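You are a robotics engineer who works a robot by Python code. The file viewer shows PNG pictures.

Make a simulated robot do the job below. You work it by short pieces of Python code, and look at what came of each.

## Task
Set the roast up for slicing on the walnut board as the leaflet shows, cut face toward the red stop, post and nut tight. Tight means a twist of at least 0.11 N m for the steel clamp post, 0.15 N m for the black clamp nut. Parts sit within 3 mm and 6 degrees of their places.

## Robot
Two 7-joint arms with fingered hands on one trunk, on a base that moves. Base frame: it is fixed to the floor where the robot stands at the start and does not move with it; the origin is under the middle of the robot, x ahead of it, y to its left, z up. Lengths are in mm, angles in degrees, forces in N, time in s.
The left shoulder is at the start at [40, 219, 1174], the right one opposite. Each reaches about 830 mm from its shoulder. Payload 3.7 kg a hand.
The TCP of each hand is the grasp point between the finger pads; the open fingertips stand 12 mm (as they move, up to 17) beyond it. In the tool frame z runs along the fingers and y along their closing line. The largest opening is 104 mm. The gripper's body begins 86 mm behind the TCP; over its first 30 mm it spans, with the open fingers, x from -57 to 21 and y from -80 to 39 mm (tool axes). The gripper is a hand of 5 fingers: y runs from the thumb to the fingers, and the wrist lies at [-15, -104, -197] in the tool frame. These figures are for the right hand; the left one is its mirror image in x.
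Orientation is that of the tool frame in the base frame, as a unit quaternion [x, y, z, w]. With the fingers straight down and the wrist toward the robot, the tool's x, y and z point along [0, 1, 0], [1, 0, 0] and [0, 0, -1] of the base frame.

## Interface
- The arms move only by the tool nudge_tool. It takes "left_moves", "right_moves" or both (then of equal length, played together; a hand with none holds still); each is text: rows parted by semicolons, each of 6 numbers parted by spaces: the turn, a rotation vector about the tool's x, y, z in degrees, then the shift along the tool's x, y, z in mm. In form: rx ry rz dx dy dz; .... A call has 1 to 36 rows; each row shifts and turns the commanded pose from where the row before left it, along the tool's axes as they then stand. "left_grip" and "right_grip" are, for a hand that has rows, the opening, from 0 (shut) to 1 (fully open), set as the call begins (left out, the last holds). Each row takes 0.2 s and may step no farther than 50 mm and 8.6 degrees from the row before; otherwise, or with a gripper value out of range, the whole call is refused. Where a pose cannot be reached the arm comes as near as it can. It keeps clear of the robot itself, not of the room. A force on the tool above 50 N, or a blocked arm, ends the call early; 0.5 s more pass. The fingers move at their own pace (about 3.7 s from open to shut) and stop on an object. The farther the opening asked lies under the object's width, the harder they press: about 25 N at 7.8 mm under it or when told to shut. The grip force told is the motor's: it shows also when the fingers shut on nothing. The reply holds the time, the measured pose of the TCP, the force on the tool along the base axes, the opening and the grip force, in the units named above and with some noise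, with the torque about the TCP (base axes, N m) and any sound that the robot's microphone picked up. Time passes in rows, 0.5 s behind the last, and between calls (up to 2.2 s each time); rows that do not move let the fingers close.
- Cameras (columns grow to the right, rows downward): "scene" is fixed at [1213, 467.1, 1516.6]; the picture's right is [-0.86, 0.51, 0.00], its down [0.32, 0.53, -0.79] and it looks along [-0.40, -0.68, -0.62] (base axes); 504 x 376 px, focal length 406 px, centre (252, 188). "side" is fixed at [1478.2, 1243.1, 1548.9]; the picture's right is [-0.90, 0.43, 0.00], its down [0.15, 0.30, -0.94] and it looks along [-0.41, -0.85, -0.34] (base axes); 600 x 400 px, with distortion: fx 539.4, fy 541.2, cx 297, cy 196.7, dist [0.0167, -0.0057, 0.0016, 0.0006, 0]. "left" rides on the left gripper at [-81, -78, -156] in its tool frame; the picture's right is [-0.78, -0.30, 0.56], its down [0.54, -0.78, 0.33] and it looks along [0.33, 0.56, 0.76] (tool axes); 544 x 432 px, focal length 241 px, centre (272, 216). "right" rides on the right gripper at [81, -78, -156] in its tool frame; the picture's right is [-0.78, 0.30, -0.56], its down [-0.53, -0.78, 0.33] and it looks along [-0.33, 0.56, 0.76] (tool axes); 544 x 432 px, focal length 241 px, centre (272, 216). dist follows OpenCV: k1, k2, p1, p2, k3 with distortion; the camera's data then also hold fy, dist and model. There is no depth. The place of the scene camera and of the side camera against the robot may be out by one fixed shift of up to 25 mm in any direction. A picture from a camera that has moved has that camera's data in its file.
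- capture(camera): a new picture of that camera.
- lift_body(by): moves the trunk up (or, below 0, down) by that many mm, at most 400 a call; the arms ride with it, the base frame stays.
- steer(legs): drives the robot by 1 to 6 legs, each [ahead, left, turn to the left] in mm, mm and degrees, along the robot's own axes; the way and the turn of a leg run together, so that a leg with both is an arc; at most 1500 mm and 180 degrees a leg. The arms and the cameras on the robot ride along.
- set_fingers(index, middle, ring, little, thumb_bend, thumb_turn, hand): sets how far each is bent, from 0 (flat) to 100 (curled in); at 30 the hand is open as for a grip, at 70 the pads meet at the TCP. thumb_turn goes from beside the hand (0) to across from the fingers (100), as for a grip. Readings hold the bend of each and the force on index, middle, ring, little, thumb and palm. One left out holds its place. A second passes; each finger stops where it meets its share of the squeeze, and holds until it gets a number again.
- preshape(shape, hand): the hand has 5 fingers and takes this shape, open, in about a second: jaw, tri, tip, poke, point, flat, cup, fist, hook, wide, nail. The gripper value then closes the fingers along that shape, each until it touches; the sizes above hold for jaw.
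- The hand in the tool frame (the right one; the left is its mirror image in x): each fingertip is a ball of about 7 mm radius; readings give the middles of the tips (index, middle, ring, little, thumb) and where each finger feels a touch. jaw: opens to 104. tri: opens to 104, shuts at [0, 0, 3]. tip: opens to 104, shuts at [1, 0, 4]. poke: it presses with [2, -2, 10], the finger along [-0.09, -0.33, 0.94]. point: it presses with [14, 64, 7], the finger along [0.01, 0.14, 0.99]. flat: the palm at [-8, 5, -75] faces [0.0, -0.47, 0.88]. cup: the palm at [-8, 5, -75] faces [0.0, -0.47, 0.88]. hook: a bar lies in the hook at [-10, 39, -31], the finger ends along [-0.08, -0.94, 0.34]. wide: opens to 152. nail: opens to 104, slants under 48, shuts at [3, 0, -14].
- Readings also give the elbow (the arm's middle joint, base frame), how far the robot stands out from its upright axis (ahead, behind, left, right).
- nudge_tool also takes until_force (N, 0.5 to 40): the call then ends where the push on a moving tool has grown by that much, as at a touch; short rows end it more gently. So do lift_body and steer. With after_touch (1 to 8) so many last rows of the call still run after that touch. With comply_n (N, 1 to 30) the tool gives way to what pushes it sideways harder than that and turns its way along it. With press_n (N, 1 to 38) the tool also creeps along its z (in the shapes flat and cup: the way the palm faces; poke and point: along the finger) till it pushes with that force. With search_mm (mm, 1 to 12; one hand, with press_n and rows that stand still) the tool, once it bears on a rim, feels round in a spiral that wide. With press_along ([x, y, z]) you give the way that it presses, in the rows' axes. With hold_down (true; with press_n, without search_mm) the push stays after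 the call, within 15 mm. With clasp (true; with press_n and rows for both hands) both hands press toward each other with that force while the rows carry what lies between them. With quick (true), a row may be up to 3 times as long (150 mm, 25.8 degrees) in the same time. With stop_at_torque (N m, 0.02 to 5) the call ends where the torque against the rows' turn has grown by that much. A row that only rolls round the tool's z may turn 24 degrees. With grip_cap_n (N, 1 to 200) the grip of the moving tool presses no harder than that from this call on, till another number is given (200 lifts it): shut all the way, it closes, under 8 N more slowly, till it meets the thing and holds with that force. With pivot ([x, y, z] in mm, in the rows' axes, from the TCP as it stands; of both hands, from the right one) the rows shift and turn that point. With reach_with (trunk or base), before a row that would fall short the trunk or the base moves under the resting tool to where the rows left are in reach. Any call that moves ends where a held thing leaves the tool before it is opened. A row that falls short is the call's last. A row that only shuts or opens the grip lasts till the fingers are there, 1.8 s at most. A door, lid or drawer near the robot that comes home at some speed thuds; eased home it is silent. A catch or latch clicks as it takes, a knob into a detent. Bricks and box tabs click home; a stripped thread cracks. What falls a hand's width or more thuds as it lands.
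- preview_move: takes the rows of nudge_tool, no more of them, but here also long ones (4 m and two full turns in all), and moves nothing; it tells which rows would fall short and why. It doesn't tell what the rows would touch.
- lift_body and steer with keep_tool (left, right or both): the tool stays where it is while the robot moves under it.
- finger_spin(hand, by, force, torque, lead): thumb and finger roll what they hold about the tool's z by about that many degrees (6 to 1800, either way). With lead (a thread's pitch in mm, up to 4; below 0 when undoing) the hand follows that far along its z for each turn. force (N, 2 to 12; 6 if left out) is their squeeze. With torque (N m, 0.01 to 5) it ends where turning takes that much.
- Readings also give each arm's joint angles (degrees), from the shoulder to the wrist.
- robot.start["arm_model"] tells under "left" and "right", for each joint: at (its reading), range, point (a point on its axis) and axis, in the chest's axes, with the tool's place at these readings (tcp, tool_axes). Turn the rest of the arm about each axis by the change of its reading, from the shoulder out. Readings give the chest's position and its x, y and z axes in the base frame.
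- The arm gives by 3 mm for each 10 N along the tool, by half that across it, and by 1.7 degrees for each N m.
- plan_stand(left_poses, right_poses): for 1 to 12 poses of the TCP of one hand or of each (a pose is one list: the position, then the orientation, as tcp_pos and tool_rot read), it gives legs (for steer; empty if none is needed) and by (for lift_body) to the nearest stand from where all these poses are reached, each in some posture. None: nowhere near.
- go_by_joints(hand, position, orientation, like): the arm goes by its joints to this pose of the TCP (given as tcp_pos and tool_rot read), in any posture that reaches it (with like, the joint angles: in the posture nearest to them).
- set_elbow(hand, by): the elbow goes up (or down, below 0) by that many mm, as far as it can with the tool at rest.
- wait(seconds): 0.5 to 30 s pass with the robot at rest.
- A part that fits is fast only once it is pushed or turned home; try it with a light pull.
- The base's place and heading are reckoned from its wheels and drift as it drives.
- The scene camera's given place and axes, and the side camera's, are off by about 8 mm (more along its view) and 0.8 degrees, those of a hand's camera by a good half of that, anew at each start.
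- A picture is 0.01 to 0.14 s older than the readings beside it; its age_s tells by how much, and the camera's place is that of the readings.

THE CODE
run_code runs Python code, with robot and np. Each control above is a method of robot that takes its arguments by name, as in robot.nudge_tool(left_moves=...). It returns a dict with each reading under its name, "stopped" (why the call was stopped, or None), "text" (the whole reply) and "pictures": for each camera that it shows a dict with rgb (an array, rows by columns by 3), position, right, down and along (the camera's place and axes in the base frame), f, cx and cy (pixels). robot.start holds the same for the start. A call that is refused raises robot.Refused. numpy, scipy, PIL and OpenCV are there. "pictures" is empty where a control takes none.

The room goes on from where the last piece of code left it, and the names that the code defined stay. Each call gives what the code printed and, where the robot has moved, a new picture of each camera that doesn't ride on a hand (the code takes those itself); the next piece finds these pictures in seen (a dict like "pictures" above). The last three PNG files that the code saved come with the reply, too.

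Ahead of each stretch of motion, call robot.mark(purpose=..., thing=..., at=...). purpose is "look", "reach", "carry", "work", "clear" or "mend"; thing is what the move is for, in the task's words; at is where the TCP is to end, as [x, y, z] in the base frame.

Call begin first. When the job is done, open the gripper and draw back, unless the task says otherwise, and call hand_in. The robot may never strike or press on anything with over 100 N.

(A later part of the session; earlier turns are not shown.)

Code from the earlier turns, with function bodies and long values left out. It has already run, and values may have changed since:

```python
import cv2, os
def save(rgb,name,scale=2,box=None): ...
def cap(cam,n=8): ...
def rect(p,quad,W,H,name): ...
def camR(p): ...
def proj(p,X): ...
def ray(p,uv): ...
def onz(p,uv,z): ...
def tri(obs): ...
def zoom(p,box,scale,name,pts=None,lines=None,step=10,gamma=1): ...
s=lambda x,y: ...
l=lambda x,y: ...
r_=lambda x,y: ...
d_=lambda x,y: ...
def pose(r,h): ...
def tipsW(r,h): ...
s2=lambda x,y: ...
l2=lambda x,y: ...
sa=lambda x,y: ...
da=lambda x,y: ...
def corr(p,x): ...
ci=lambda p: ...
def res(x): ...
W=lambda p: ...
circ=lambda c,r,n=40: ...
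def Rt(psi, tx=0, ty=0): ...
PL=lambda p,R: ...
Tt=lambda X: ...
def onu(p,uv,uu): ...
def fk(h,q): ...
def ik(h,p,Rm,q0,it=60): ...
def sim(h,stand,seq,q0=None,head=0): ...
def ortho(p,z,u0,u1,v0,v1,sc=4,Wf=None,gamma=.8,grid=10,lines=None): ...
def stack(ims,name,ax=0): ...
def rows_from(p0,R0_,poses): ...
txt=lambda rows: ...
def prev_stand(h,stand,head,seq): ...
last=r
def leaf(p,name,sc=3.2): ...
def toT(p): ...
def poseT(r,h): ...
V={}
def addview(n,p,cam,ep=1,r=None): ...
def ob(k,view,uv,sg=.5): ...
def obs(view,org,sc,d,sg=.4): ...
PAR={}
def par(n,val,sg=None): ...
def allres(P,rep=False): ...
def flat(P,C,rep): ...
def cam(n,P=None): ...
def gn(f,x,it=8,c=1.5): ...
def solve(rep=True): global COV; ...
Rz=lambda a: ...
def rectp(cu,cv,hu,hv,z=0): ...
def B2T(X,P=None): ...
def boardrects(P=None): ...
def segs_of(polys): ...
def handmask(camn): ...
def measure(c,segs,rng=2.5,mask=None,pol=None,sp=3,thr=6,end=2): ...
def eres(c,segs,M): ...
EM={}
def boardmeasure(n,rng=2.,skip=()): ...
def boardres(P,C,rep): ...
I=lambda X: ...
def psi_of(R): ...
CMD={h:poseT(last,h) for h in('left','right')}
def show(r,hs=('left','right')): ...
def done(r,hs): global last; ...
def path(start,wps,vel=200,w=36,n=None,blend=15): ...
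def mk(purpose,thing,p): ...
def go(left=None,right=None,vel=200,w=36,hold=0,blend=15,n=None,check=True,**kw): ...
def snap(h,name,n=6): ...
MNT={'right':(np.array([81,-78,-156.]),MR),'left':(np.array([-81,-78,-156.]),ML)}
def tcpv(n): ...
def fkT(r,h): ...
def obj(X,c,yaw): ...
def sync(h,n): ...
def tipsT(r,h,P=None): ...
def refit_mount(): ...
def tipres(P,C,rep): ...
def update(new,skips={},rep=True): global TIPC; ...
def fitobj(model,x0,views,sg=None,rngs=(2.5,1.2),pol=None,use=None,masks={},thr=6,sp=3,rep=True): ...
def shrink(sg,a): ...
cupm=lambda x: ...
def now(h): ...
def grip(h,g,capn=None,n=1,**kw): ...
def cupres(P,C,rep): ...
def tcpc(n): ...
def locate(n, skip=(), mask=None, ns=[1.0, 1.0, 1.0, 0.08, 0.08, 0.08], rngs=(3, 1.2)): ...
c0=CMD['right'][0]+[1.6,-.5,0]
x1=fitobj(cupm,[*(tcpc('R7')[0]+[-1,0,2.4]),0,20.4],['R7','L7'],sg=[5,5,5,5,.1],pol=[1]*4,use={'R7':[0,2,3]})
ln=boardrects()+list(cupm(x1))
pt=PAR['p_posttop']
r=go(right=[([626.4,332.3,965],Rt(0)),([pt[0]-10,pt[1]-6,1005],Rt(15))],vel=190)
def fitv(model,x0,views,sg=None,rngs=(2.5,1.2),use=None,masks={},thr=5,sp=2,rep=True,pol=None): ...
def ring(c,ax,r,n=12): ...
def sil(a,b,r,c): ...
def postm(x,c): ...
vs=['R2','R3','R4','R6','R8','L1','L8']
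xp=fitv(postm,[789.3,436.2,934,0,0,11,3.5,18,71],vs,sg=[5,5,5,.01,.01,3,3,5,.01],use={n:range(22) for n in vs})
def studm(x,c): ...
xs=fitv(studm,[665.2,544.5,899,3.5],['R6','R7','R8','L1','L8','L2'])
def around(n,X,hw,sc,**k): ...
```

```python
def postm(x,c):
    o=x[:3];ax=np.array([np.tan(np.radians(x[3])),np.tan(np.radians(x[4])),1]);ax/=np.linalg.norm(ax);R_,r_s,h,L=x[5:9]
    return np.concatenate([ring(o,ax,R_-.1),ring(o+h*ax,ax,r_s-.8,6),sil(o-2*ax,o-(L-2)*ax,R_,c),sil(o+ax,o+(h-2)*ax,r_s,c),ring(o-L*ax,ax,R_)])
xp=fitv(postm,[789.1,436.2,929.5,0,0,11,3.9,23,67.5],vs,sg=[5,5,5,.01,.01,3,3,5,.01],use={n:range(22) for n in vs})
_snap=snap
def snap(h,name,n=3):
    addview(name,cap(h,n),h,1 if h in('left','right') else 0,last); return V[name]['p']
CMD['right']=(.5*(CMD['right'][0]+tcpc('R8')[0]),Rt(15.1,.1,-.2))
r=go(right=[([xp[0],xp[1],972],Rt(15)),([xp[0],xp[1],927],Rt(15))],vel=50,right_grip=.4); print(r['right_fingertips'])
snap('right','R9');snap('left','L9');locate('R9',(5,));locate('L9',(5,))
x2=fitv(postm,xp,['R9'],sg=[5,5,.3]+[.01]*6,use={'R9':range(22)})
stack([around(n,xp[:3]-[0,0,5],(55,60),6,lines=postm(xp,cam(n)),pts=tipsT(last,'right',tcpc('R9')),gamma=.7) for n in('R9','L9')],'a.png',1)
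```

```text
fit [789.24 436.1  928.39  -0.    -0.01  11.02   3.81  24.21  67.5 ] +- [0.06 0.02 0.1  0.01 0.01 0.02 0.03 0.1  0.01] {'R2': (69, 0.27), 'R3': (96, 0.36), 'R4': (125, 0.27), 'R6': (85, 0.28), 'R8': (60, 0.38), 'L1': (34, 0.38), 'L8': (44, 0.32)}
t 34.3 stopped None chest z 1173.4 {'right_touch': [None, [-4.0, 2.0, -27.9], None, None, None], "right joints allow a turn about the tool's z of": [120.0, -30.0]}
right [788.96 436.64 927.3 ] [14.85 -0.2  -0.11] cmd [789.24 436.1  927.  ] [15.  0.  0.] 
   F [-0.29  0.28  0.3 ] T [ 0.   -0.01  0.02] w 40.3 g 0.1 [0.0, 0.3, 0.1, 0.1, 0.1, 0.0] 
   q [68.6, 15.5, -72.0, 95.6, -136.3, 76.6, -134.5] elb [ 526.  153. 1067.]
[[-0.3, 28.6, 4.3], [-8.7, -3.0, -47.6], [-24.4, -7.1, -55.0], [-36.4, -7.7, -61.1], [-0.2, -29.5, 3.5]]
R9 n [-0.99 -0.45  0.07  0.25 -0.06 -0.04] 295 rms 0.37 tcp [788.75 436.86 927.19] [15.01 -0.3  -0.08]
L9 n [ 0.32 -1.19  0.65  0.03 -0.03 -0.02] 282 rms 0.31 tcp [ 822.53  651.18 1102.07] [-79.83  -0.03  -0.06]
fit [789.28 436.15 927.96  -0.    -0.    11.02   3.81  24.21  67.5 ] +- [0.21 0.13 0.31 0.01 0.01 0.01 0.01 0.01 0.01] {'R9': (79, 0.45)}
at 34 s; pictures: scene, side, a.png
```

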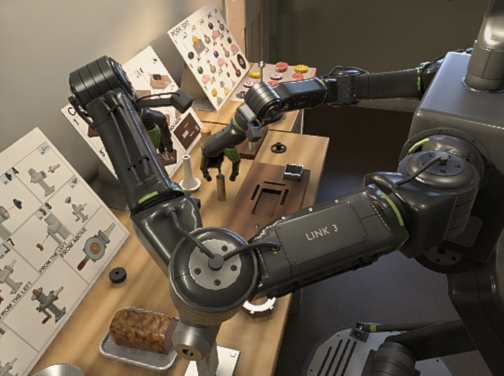

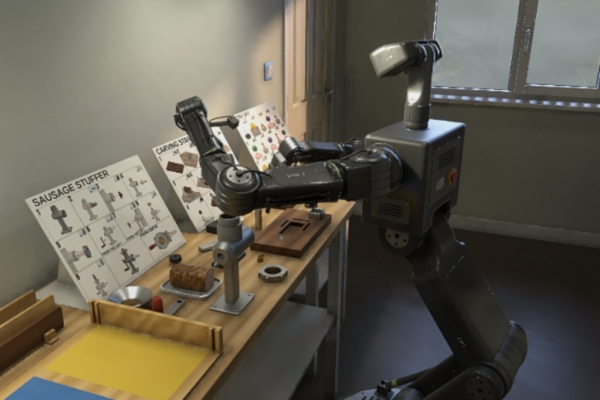

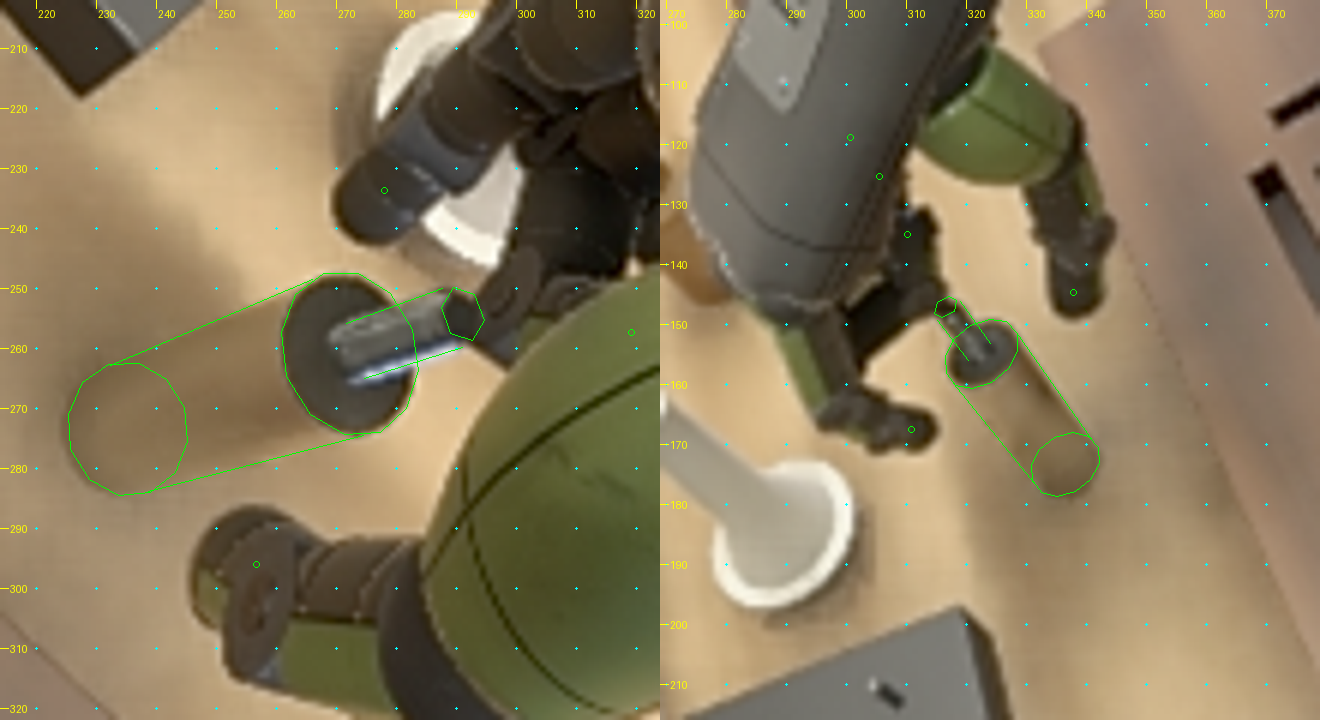

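```python
r=go(right=[(CMD['right'][0]+[.4,-.4,.4],Rt(15))],right_grip=.05,grip_cap_n=12,hold=5); print(r['right_fingertips'])
snap('right','R10');snap('left','L10');locate('R10',(5,));locate('L10',(5,))
x2=fitv(postm,xp,['R10','L10'],sg=[5,5,.3,3,3]+[.01]*4,use={'R10':range(22),'L10':range(22)})
stack([around(n,xp[:3]-[0,0,5],(55,60),6,lines=postm(x2,cam(n)),pts=tipsT(last,'right',tcpc('R10')),gamma=.7) for n in('R10','L10')],'a.png',1)
```

```text
t 36.8 stopped None chest z 1173.4 {'left_mean force': [-0.14, -0.19, 0.06], 'right_mean force': [0.0, 0.17, -0.19], 'right_touch': [[0.9, 9.4, 3.7], None, None, None, [0.1, -13.1, 2.9]], "right joints allow a turn about the tool's z of": [120.0, -30.0]}
right [788.75 436.7  927.5 ] [14.85 -0.04 -0.16] cmd [789.64 435.7  927.4 ] [15.  0.  0.] 
   F [-0.93  0.34 -0.3 ] T [ 0.02 -0.02 -0.03] w 15.7 g 11.5 [10.9, 0.1, 0.1, 0.0, 10.9, 0.1] 
   q [68.7, 15.5, -72.0, 95.4, -136.2, 76.6, -134.6] elb [ 526.  153. 1067.]
[[0.5, 12.4, 3.4], [-9.4, -2.7, -59.6], [-25.0, -4.3, -66.3], [-36.7, -6.1, -71.5], [-0.1, -17.6, 3.7]]
R10 n [-0.77  0.29  0.41  0.16 -0.03 -0.08] 296 rms 0.38 tcp [789.69 436.58 927.49] [14.99 -0.19 -0.03]
L10 n [ 0.27 -1.23  0.72  0.04 -0.02  0.  ] 285 rms 0.29 tcp [ 822.63  651.16 1101.95] [-79.85  -0.02  -0.06]
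fit [787.48 435.56 928.75  -0.39   0.3   11.02   3.81  24.21  67.5 ] +- [0.13 0.1  0.21 0.23 0.19 0.01 0.01 0.01 0.01] {'R10': (76, 0.4), 'L10': (40, 0.45)}
at 37 s; pictures: scene, side, a.png
```

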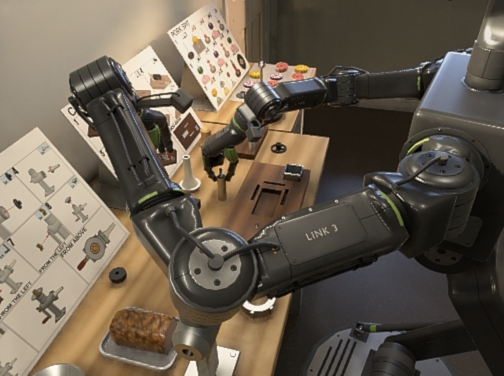

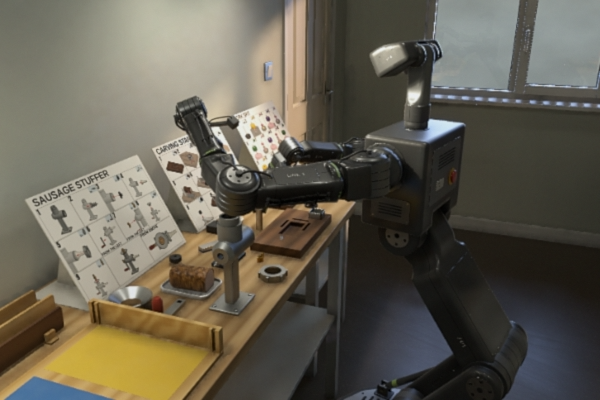

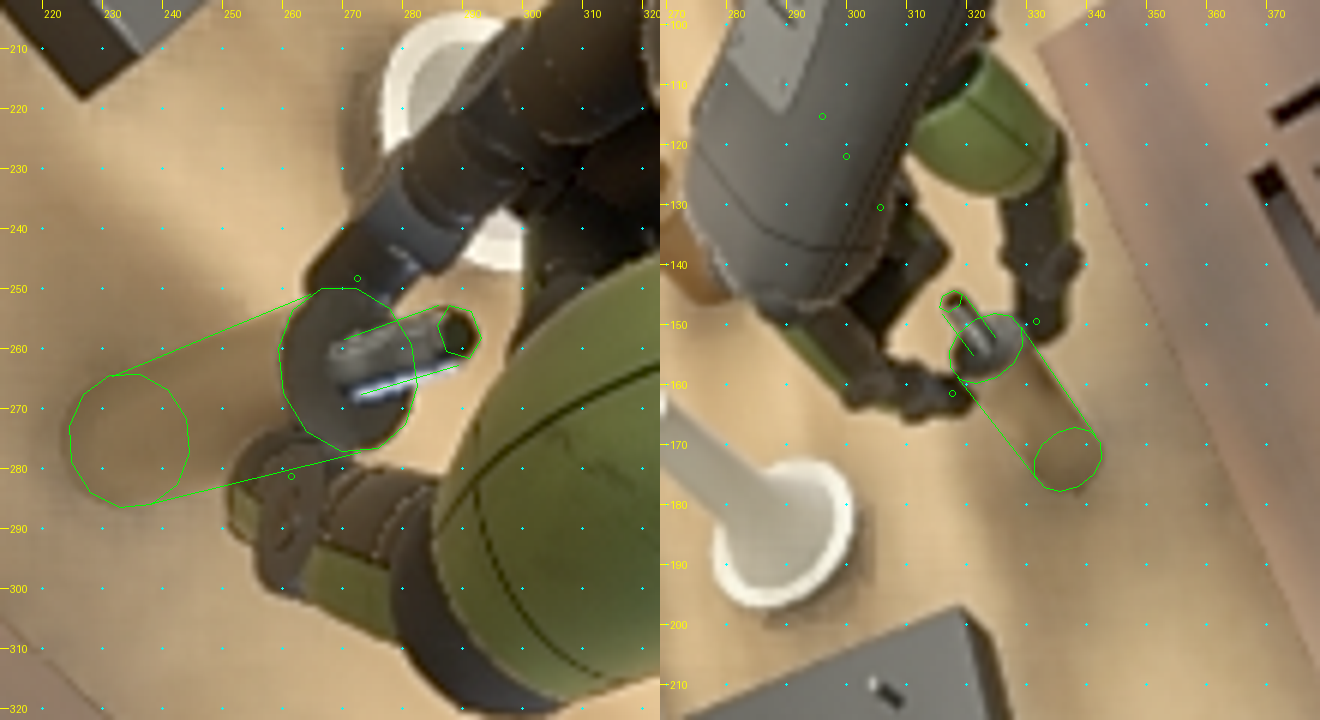

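```python
stud=np.array([665.4,544.85,899.9])
off=Rt(15).apply([0.3,-2,0])
mk('carry','steel clamp post',[665,545,965])
p0=CMD['right'][0]
r=go(right=[(p0+[0,0,60],Rt(15)),([*(stud-off)[:2],985],Rt(15)),([*(stud-off)[:2],971],Rt(15))],vel=110,blend=10); print(r['right_fingertips'])
snap('right','R11');snap('left','L11');locate('R11',(5,));locate('L11',(5,))
p,R=tcpc('R11')
x2=fitv(postm,[*(p+off+[0,0,1]),0,0,*xp[5:8],66.5],['R11','L11'],sg=[5,5,2,3,3]+[.01]*4,use={'R11':range(22),'L11':range(22)})
stack([around(n,x2[:3]-[0,0,25],(55,60),6,lines=list(postm(x2,cam(n)))+list(studm(xs,cam(n)))+boardrects(),gamma=.7) for n in('R11','L11')],'a.png',1)
```

```text
t 40.0 stopped None chest z 1174.0 {'right_touch': [[0.4, 9.5, 4.2], None, None, None, [0.7, -12.4, 2.9]], "right joints allow a turn about the tool's z of": [90.0, -50.0]}
right [666.84 545.68 971.9 ] [14.85 -0.2  -0.11] cmd [667.41 545.08 971.  ] [15.  0.  0.] 
   F [ 0.29 -0.42 -1.8 ] T [ 0.01 -0.01  0.01] w 15.7 g 11.9 [10.7, 0.0, 0.1, 0.0, 10.8, 0.1] 
   q [77.6, 3.1, -80.7, 112.9, -134.8, 93.5, -106.4] elb [ 565.  215. 1109.]
[[0.5, 12.4, 3.4], [-9.1, -1.7, -58.9], [-25.0, -4.3, -66.3], [-37.2, -4.5, -71.4], [-0.1, -17.6, 3.7]]
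R11 n [-1.38 -0.59  0.54  0.07 -0.08 -0.03] 250 rms 0.4 tcp [666.94 547.32 972.44] [14.97 -0.12 -0.09]
L11 n [ 0.12 -0.89  0.63  0.08 -0.01  0.02] 195 rms 0.39 tcp [ 822.69  651.23 1101.9 ] [-79.92  -0.05  -0.07]
fit [664.45 546.48 974.44  -0.12   0.45  11.01   3.81  24.21  66.5 ] +- [0.06 0.06 0.14 0.13 0.13 0.01 0.01 0.01 0.01] {'R11': (78, 0.36), 'L11': (52, 0.38)}
at 40 s; pictures: scene, side, a.png
```

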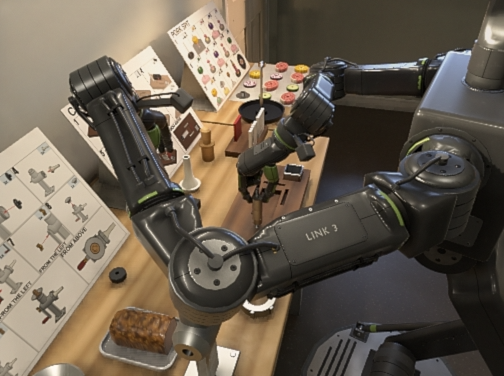

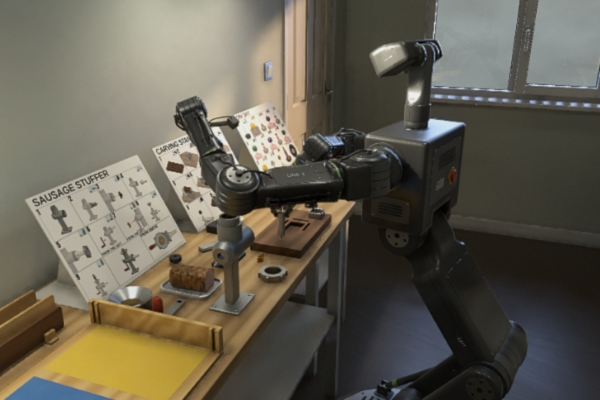

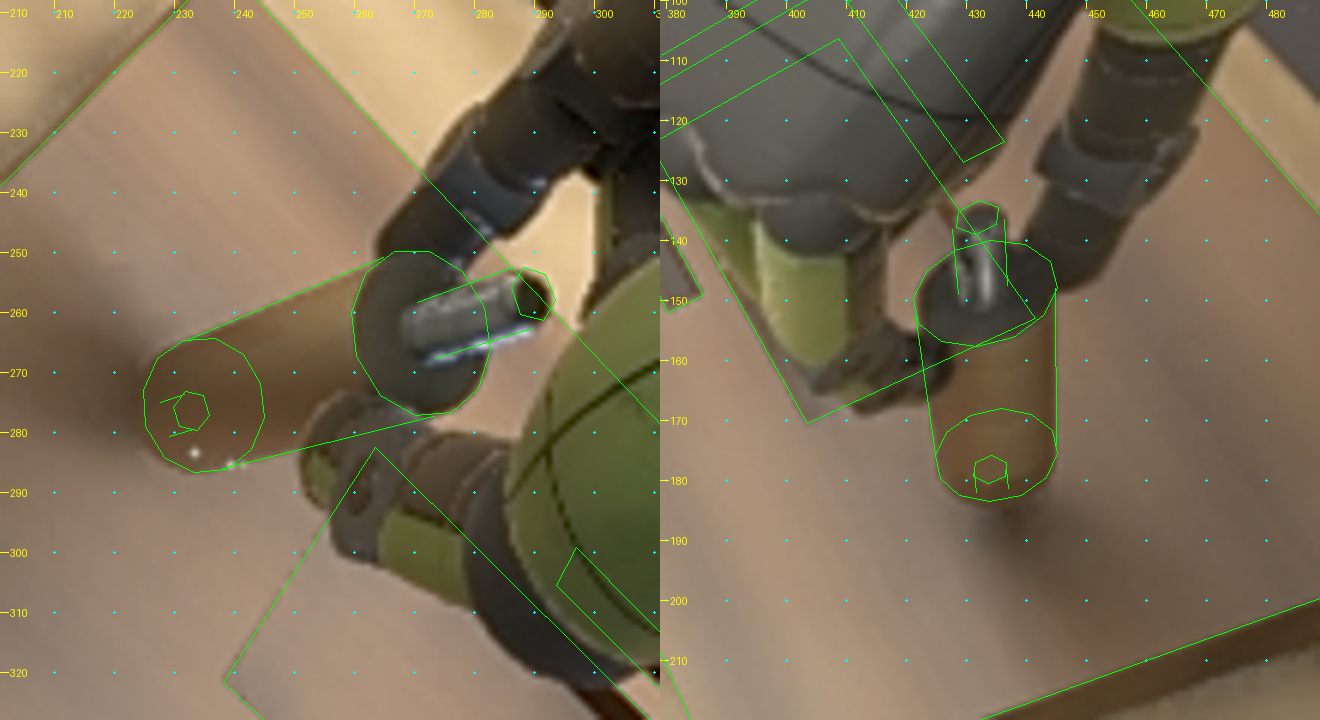

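```python
c0=CMD['right'][0]+[.7,-1.0,0]
r=go(right=[(c0+[0,0,-1],Rt(15)),(c0+[0,0,-20],Rt(15))],vel=12,blend=.5,until_force=3)
print(r['right_fingertips'])
def lookpost(k,x0=None):
    a,b='R%d'%k,'L%d'%k
    snap('right',a);snap('left',b);locate(a,(2,3,4,5,))
    m=handmask('left').copy(); m[:150,:480]=1; locate(b,(1,2,3,4,5,),m)
    p,R=tcpc(a)
    x2=fitv(postm,[*(p+off+[0,0,2] if x0 is None else x0),0,0,*xp[5:8],66.5],[a,b],sg=[5,5,3,3,3]+[.01]*4,use={a:range(22),b:range(22)},rngs=(3,2,1.2))
    stack([around(n,x2[:3]-[0,0,25],(55,60),6,lines=list(postm(x2,cam(n)))+list(studm(xs,cam(n)))+boardrects()[:1],gamma=.7) for n in(a,b)],'a.png',1)
    print('foot',x2[:3]-66.5*np.array([*np.radians(x2[3:5]),1])); return x2
x2=lookpost(12)
```

```text
t 42.0 stopped stopped in row 8 (right hand): the force on the tool changed by as much as was asked; the commanded pose now lies on the row's line, as far along as the tool got chest z 1174.0 {'right_touch': [[0.7, 9.1, 4.4], None, None, None, [0.1, -11.9, 3.3]], "right joints allow a turn about the tool's z of": [90.0, -50.0], 'stopped in row 8 (right hand)': "the force on the tool changed by as much as was asked; the commanded pose now lies on the row's line, as far along as the tool got"}
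right [667.42 544.85 961.2 ] [14.85 -0.04 -0.16] cmd [668.11 544.08 951.  ] [15.  0.  0.] 
   F [-1.73 -1.94 -0.3 ] T [ 0.03  0.01 -0.01] w 16.3 g 12.1 [10.7, 0.0, 0.0, 0.0, 11.5, 0.0] 
   q [76.7, 3.4, -82.2, 112.6, -136.1, 92.2, -106.2] elb [ 565.  216. 1106.]
[[0.5, 12.4, 3.4], [-9.1, -1.7, -58.9], [-25.0, -4.3, -66.3], [-37.2, -4.5, -71.4], [-0.1, -17.6, 3.7]]
R12 n [-0.64 -0.76 -0.25  0.06 -0.08 -0.05] 179 rms 0.46 tcp [667.96 546.4  960.57] [14.88 -0.06 -0.13]
L12 n [-0.64 -0.81  0.23  0.02 -0.03 -0.03] 104 rms 0.14 tcp [ 823.28  651.47 1102.68] [-79.82  -0.02  -0.06]
fit [665.98 545.27 962.41  -0.06   0.52  11.02   3.81  24.21  66.5 ] +- [0.06 0.06 0.14 0.13 0.13 0.01 0.01 0.01 0.01] {'R12': (78, 0.42), 'L12': (52, 0.38)}
foot [666.05 544.67 895.91]
at 42 s; pictures: scene, side, a.png
```

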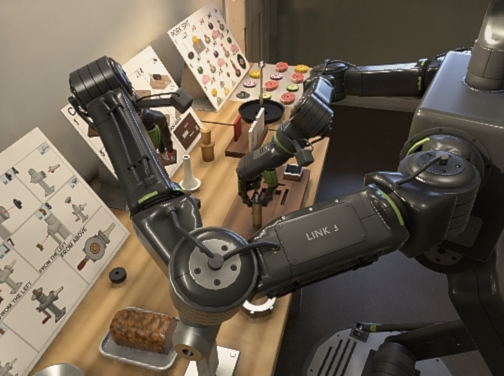

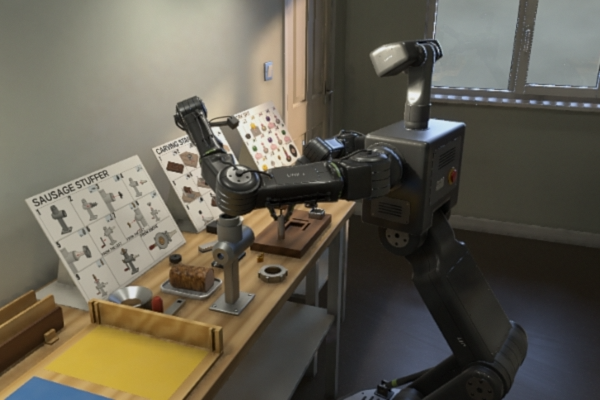

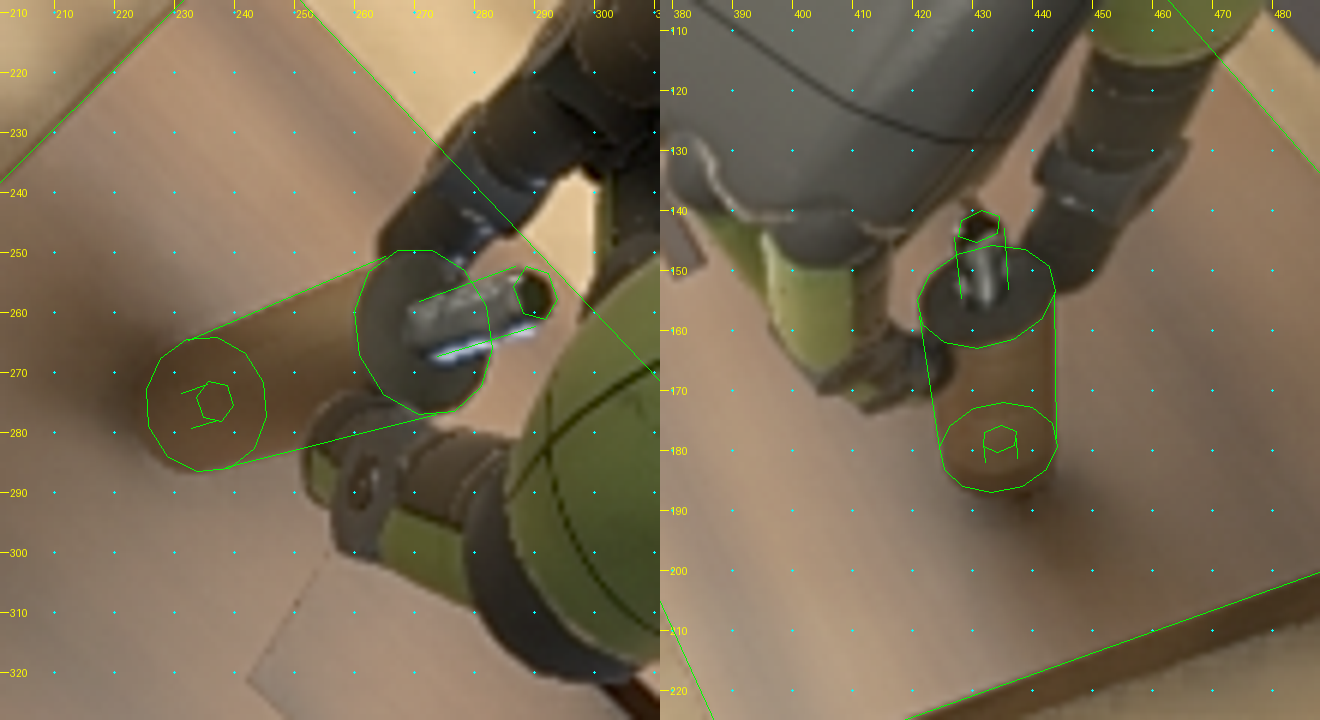

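```python
mk('work','steel clamp post',[667,545,954])
r=robot.finger_spin(hand='right',by=360,force=7,torque=0.1,lead=2); done(r,['right']); print(r['right_fingertips'])
x2=lookpost(13)
```

```text
t 60.6 stopped None chest z 1174.0 {'fingers rolled': 362.0, 'strokes': 9}
right [667.83 545.56 957.1 ] [14.85 -0.2  -0.11] cmd [667.42 544.85 961.2 ] [14.85 -0.04 -0.16] 
   F [-0.49 -0.5   0.4 ] T [ 0.01  0.04 -0.01] w 24.0 g 0.0 [0.0, 0.1, 0.0, 0.0, 0.1, 0.0] 
   q [76.5, 3.4, -82.4, 112.7, -136.4, 92.1, -106.0] elb [ 563.  213. 1102.]
[[6.0, 17.0, 4.3], [-9.2, -1.6, -52.5], [-25.1, -5.0, -59.3], [-36.5, -7.2, -65.5], [-5.5, -20.4, 2.4]]
R13 n [-0.01 -0.73  0.31  0.07 -0.03  0.01] 176 rms 0.53 tcp [667.44 546.61 958.47] [14.94 -0.14 -0.1 ]
L13 n [-0.67 -0.9   0.21  0.02 -0.03 -0.03] 104 rms 0.15 tcp [ 823.22  651.59 1102.76] [-79.82  -0.03  -0.05]
fit [665.75 544.77 960.26  -0.13   0.45  11.02   3.81  24.21  66.5 ] +- [0.06 0.06 0.14 0.13 0.13 0.01 0.01 0.01 0.01] {'R13': (86, 0.4), 'L13': (54, 0.34)}
foot [665.9  544.25 893.76]
at 61 s; pictures: scene, side, a.png
```

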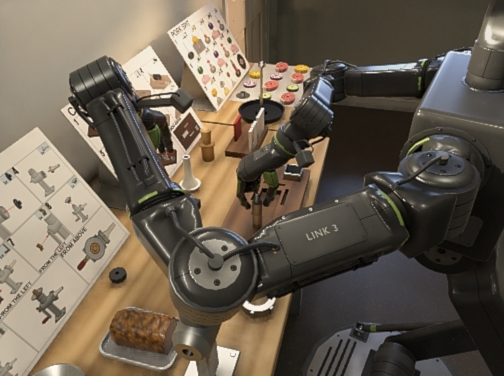

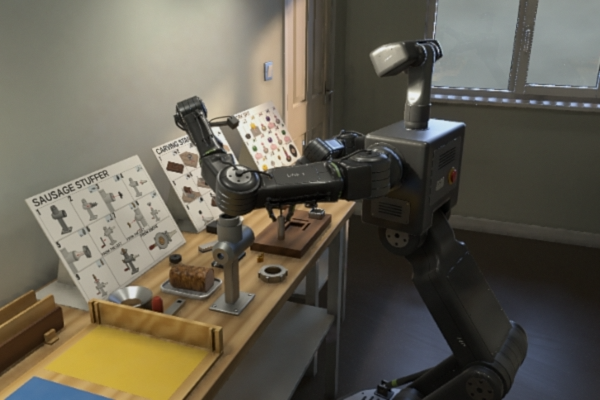

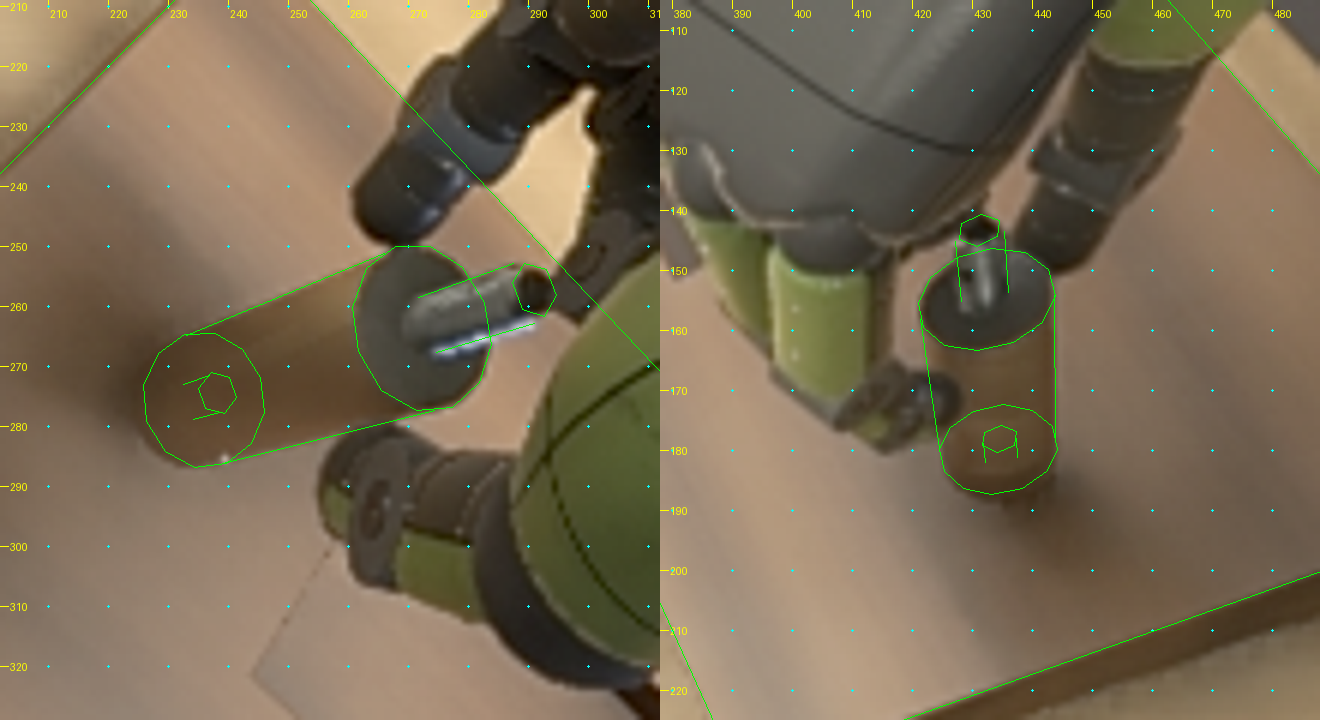

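```python
r=robot.finger_spin(hand='right',by=1250,force=8,torque=0.16,lead=2); done(r,['right']); print(r['right_fingertips'])
x2=lookpost(14,[665.6,544.8,955])
```

```text
t 123.8 stopped None chest z 1179.4 {'left_mean force': [-0.01, -0.1, -0.13], 'right_mean force': [-0.78, 0.52, 0.12], 'fingers rolled': 721.0, 'strokes': 16}
right [657.26 543.67 951.7 ] [-55.9   -0.83  -0.26] cmd [667.42 544.85 961.2 ] [14.85 -0.04 -0.16] 
   F [ 0.56  0.29 -0.2 ] T [-0.01  0.01 -0.01] w 45.9 g 0.0 [0.1, 0.1, 0.1, 0.0, 0.0, 0.0] 
   q [93.9, -18.4, -98.3, 89.3, -106.2, 112.9, -33.6] elb [ 577.  332. 1194.]
[[0.8, 30.4, 3.9], [-8.9, -3.2, -47.1], [-25.2, -7.2, -57.4], [-36.4, -7.9, -61.5], [-0.4, -31.3, 2.2]]
R14 n [ 0.92  1.79 -0.36 -0.02 -0.05 -0.5 ] 137 rms 0.41 tcp [655.52 542.67 953.31] [-55.54  -0.71  -0.52]
L14 n [ 3.79 -2.18  5.48  0.02  0.   -0.04] 63 rms 0.37 tcp [ 821.3   648.72 1096.63] [-79.81  -0.01  -0.09]
fit [666.01 543.68 957.05   0.84   4.42  11.02   3.82  24.21  66.5 ] +- [0.07 0.29 0.42 0.12 0.33 0.01 0.01 0.01 0.01] {'R14': (81, 0.39), 'L14': (47, 0.63)}
foot [665.03 538.55 890.55]
at 124 s; pictures: scene, side, a.png
```

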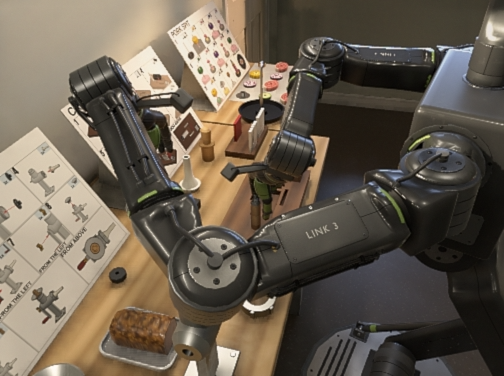

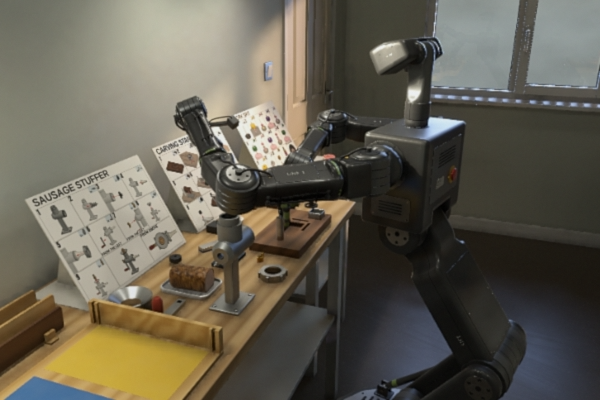

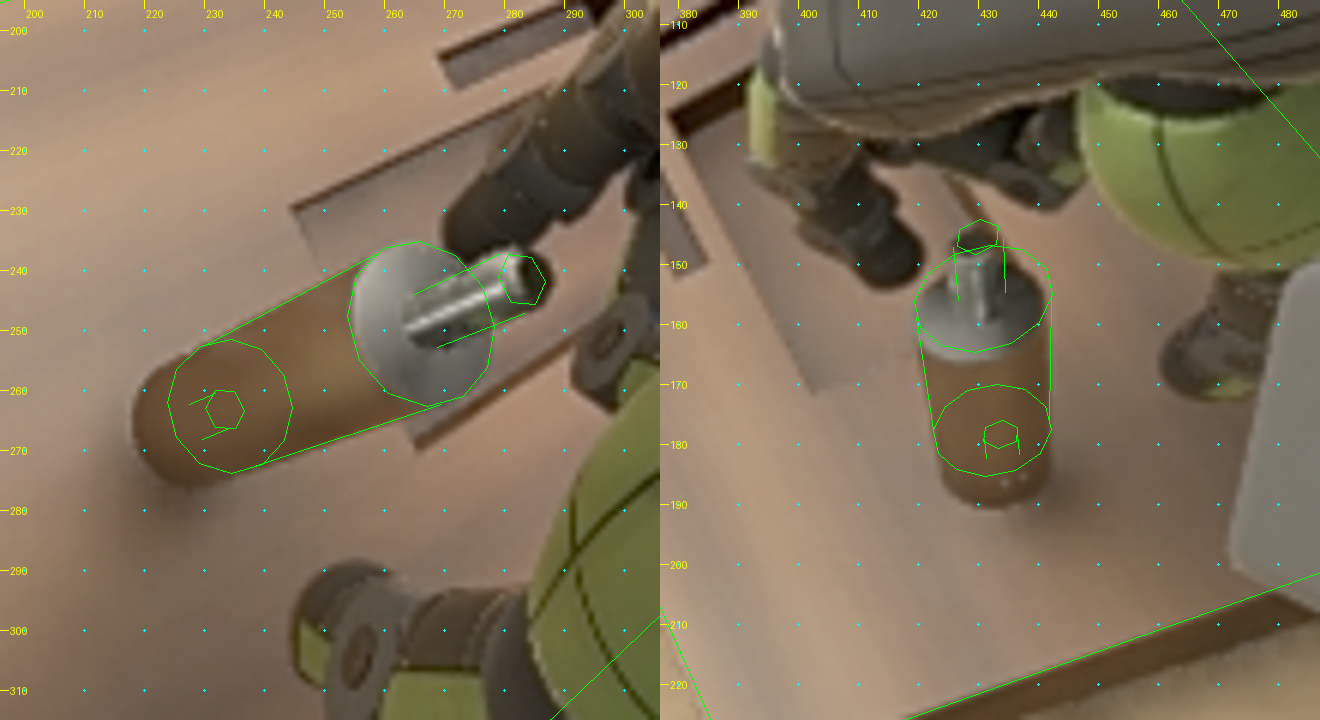

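```python
print(last['text'])
for n in('R14','L14'): PAR['n_'+n]=np.zeros(6)
snap('scene','S14');snap('side','D14')
zoom(cam('R14'),(0,0,544,432),2,'r.png',lines=boardrects(),step=50)
zoom(cam('L14'),(230,0,544,280),4,'l.png',lines=boardrects(),pts=[PAR['p_'+k] for k in('funnel','pl1','pl2','barhole','wing')],step=50)
stack([zoom(cam('S14'),(200,150,330,260),5,'a.png',lines=boardrects()),zoom(cam('D14'),(235,170,345,270),6,'a.png',lines=boardrects())],'a.png',1)
```

```text
time: 123.8
left_tcp_pos: [1039.1, -140.1, 1102.6]
left_tool_rot: [0.951, -0.308, 0.002, -0.001]
left_contact_force: [-0.3, -0.4, 0.5]
left_mean force: [-0.01, -0.1, -0.13]
left_torque: [0.02, 0.01, 0.0]
left_grip_width: 103.7
left_grasp_force: 0.0
left_shape: jaw
left_bend: [30.0, 30.0, 30.0, 30.0, 30.0, 97.0]
left_finger forces: [0.0, 0.0, 0.0, 0.0, 0.0, 0.0]
left_fingertips: [[-6.1, 58.1, 2.9], [10.9, 58.2, 4.7], [27.6, 59.6, -0.3], [43.5, 57.2, -19.3], [0.3, -59.0, 1.2]]
left_joint angles: [86.4, 58.2, -61.7, 88.9, 108.1, -84.3, -32.5]
left_elbow: [1088.0, 201.1, 1179.1]
right_tcp_pos: [847.6, -95.6, 951.7]
right_tool_rot: [0.995, -0.104, -0.003, 0.007]
right_contact_force: [0.6, -0.2, -0.2]
right_mean force: [-0.78, 0.52, 0.12]
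right_torque: [0.0, 0.02, -0.01]
right_grip_width: 45.9
right_grasp_force: 0.0
right_shape: tip
right_bend: [52.0, 93.0, 96.0, 96.0, 52.0, 100.0]
right_finger forces: [0.1, 0.1, 0.1, 0.0, 0.0, 0.0]
right_fingertips: [[0.8, 30.4, 3.9], [-8.9, -3.2, -47.1], [-25.2, -7.2, -57.4], [-36.4, -7.9, -61.5], [-0.4, -31.3, 2.2]]
right_joint angles: [93.9, -18.4, -98.3, 89.3, -106.2, 112.9, -33.6]
right_elbow: [639.9, -185.0, 1194.2]
trunk travel left (down, up): [-416.0, 56.0]
robot x, y, heading: [560.6, 154.3, -60.1]
stands out: [567.0, 332.0, 555.0, 284.0]
chest position: [565.5, 153.7, 1179.4]
chest axes: [[0.4986, -0.8668, -0.0023], [0.8668, 0.4986, -0.0025], [0.0033, -0.0007, 1.0]]
fingers rolled: 721.0
strokes: 16
at 124 s; pictures: r.png, l.png, a.png
```

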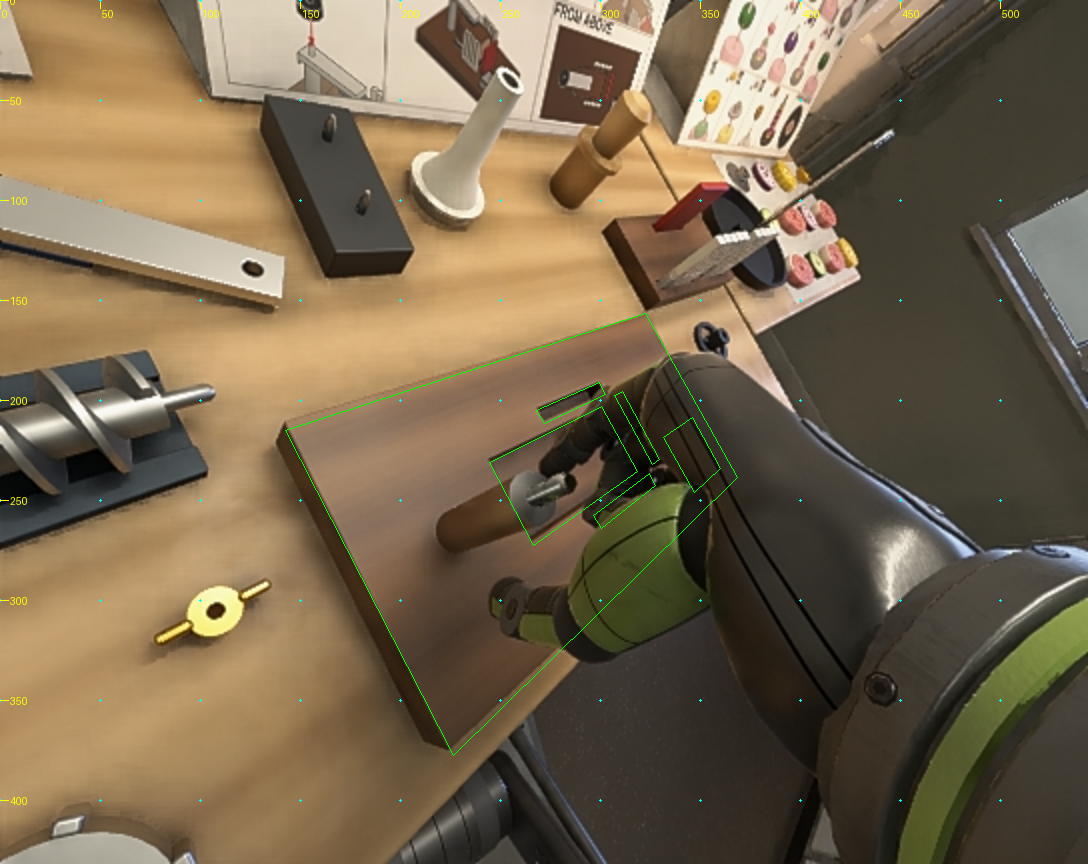

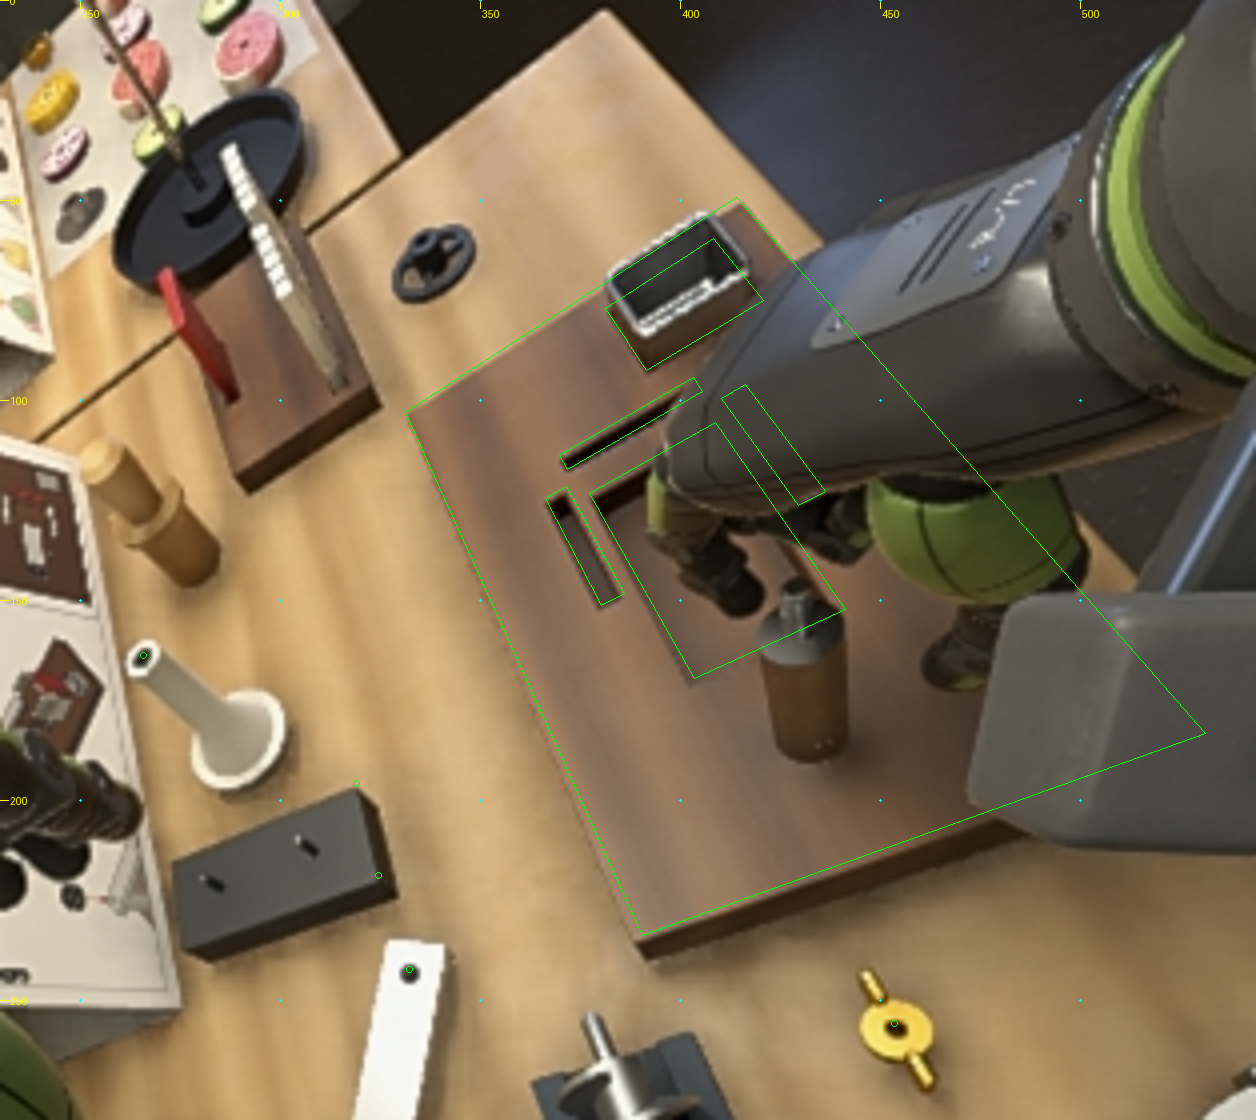

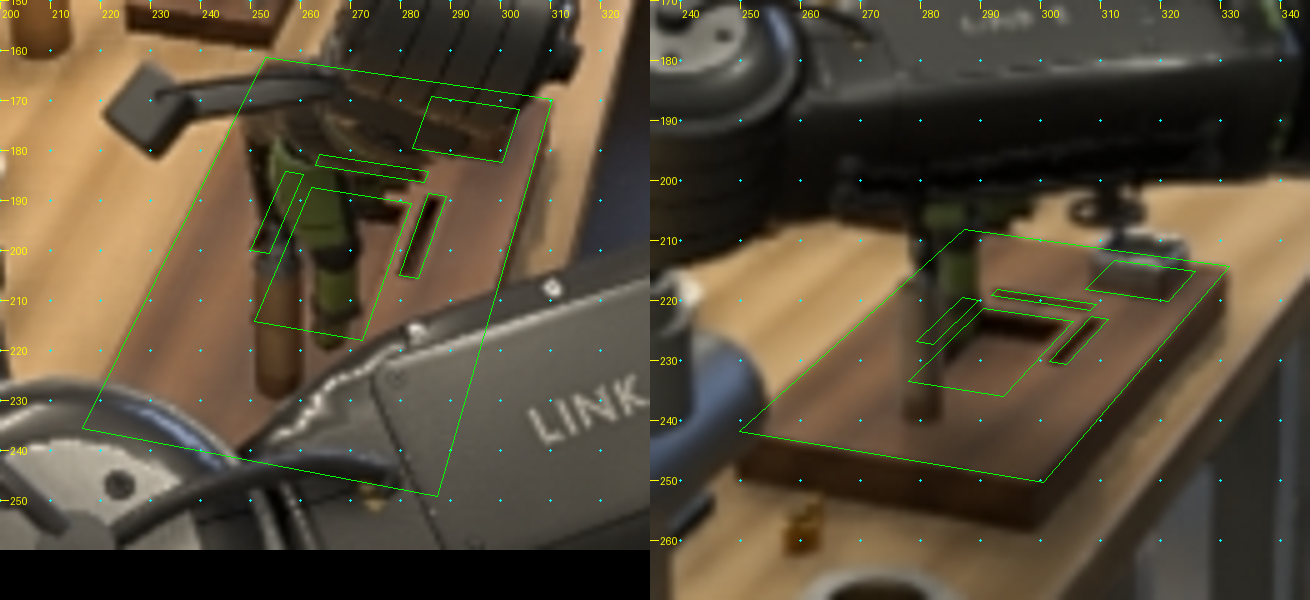

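```python
BOARD0=PAR['board'].copy()
def refit_board(views,rngs=(5,3,1.5,1.2),ns=np.array([.7,.7,.7,.08,.08,.08])):
    hv=[n for n in views if V[n]['cam'] in MNT]
    for n in hv: PAR['n_'+n]=np.zeros(6)
    for rg in rngs:
        for n in views: boardmeasure(n,rg if n in hv else min(rg,2))
        def un(x):
            P=dict(PAR);P['board']=np.array([x[0],x[1],BOARD0[2],x[2]])
            for i,n in enumerate(hv): P['n_'+n]=x[3+6*i:9+6*i]
            return P
        def f(x):
            P=un(x);sg=segs_of(boardrects(P));e=[x[3:]/np.tile(ns,len(hv))]
            for n in views:
                M=EM[n];cnt=np.bincount(M[:,0].astype(int))[M[:,0].astype(int)];e.append(eres(cam(n,P),sg,M)/(.3*np.sqrt(np.maximum(1,cnt/3))))
            return np.concatenate(e)
        x,Cv=gn(f,np.concatenate([PAR['board'][[0,1,3]]]+[PAR['n_'+n] for n in hv]));PAR.update(un(x))
    print('board',PAR['board'],'+-',np.sqrt(np.diag(Cv))[:3])
    for n in views: print(n,PAR.get('n_'+n),len(EM[n]),np.median(abs(eres(cam(n),segs_of(boardrects()),EM[n]))).round(2))
def pmask(h,*polys):
    m=handmask(h).copy()
    for p in polys: cv2.fillPoly(m,[np.array(p,np.int32)],1)
    return m
V['L14']['mask']=pmask('left',[(390,110),(425,60),(544,0),(544,220),(468,220),(455,170),(445,195),(418,195),(415,157),(390,140)]);V['L14']['skip']=(5,)
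m=np.zeros((432,544),np.uint8);cv2.fillPoly(m,[np.array([(326,172),(544,172),(544,432),(290,335),(240,320),(240,285),(280,285),(280,258),(255,265),(250,240),(275,213)])],1);V['R14']['mask']=m;V['R14']['skip']=(3,4,5)
refit_board(['R14','L14'])
print(tcpc('R14')[0],psi_of(tcpc('R14')[1]))
studB=(stud-BOARD0[:3])@Rz(BOARD0[3]);print(studB,B2T(studB))
x2=fitv(postm,[*B2T(studB)[:2],954.5,0,0,*xp[5:8],66.5],['R14','L14'],sg=[5,5,3,3,3]+[.01]*4,use={'R14':range(22),'L14':range(22)},rngs=(3,2,1.2))
stack([around(n,x2[:3]-[0,0,25],(45,45),7,lines=list(postm(x2,cam(n)))+boardrects()[:2],gamma=.7) for n in('R14','L14')],'a.png',1)
x3=fitv(postm,[789.2,436.1,928.4,0,0,*xp[5:8],66.5],['R2','R3','R4','R6','R9','L8'],sg=[5,5,5,.01,.01,.01,.01,5,5])
```

```text
board [667.05 446.16 887.87  -0.91] +- [0.66 0.63 0.08]
R14 [-1.52  0.5  -0.32  0.03  0.02 -0.  ] 182 0.27
L14 [-0.1  -1.16  0.59  0.02 -0.03  0.  ] 154 0.22
[658.   543.8  952.34] [-55.91  -0.96  -0.27]
[  0.08 100.08  12.03] [668.72 546.22 899.9 ]
fit [668.61 546.13 958.21   0.19   0.47  11.02   3.82  24.21  66.5 ] +- [0.06 0.26 0.38 0.1  0.32 0.01 0.01 0.01 0.01] {'R14': (89, 0.32), 'L14': (56, 0.27)}
fit [789.3  436.13 928.23   0.    -0.01  11.03   3.81  24.24  70.55] +- [0.04 0.02 0.08 0.01 0.01 0.01 0.01 0.1  0.17] {'R2': (83, 0.28), 'R3': (115, 0.34), 'R4': (150, 0.32), 'R6': (97, 0.31), 'R9': (95, 0.46), 'L8': (53, 0.32)}
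at 124 s; pictures: a.png
```

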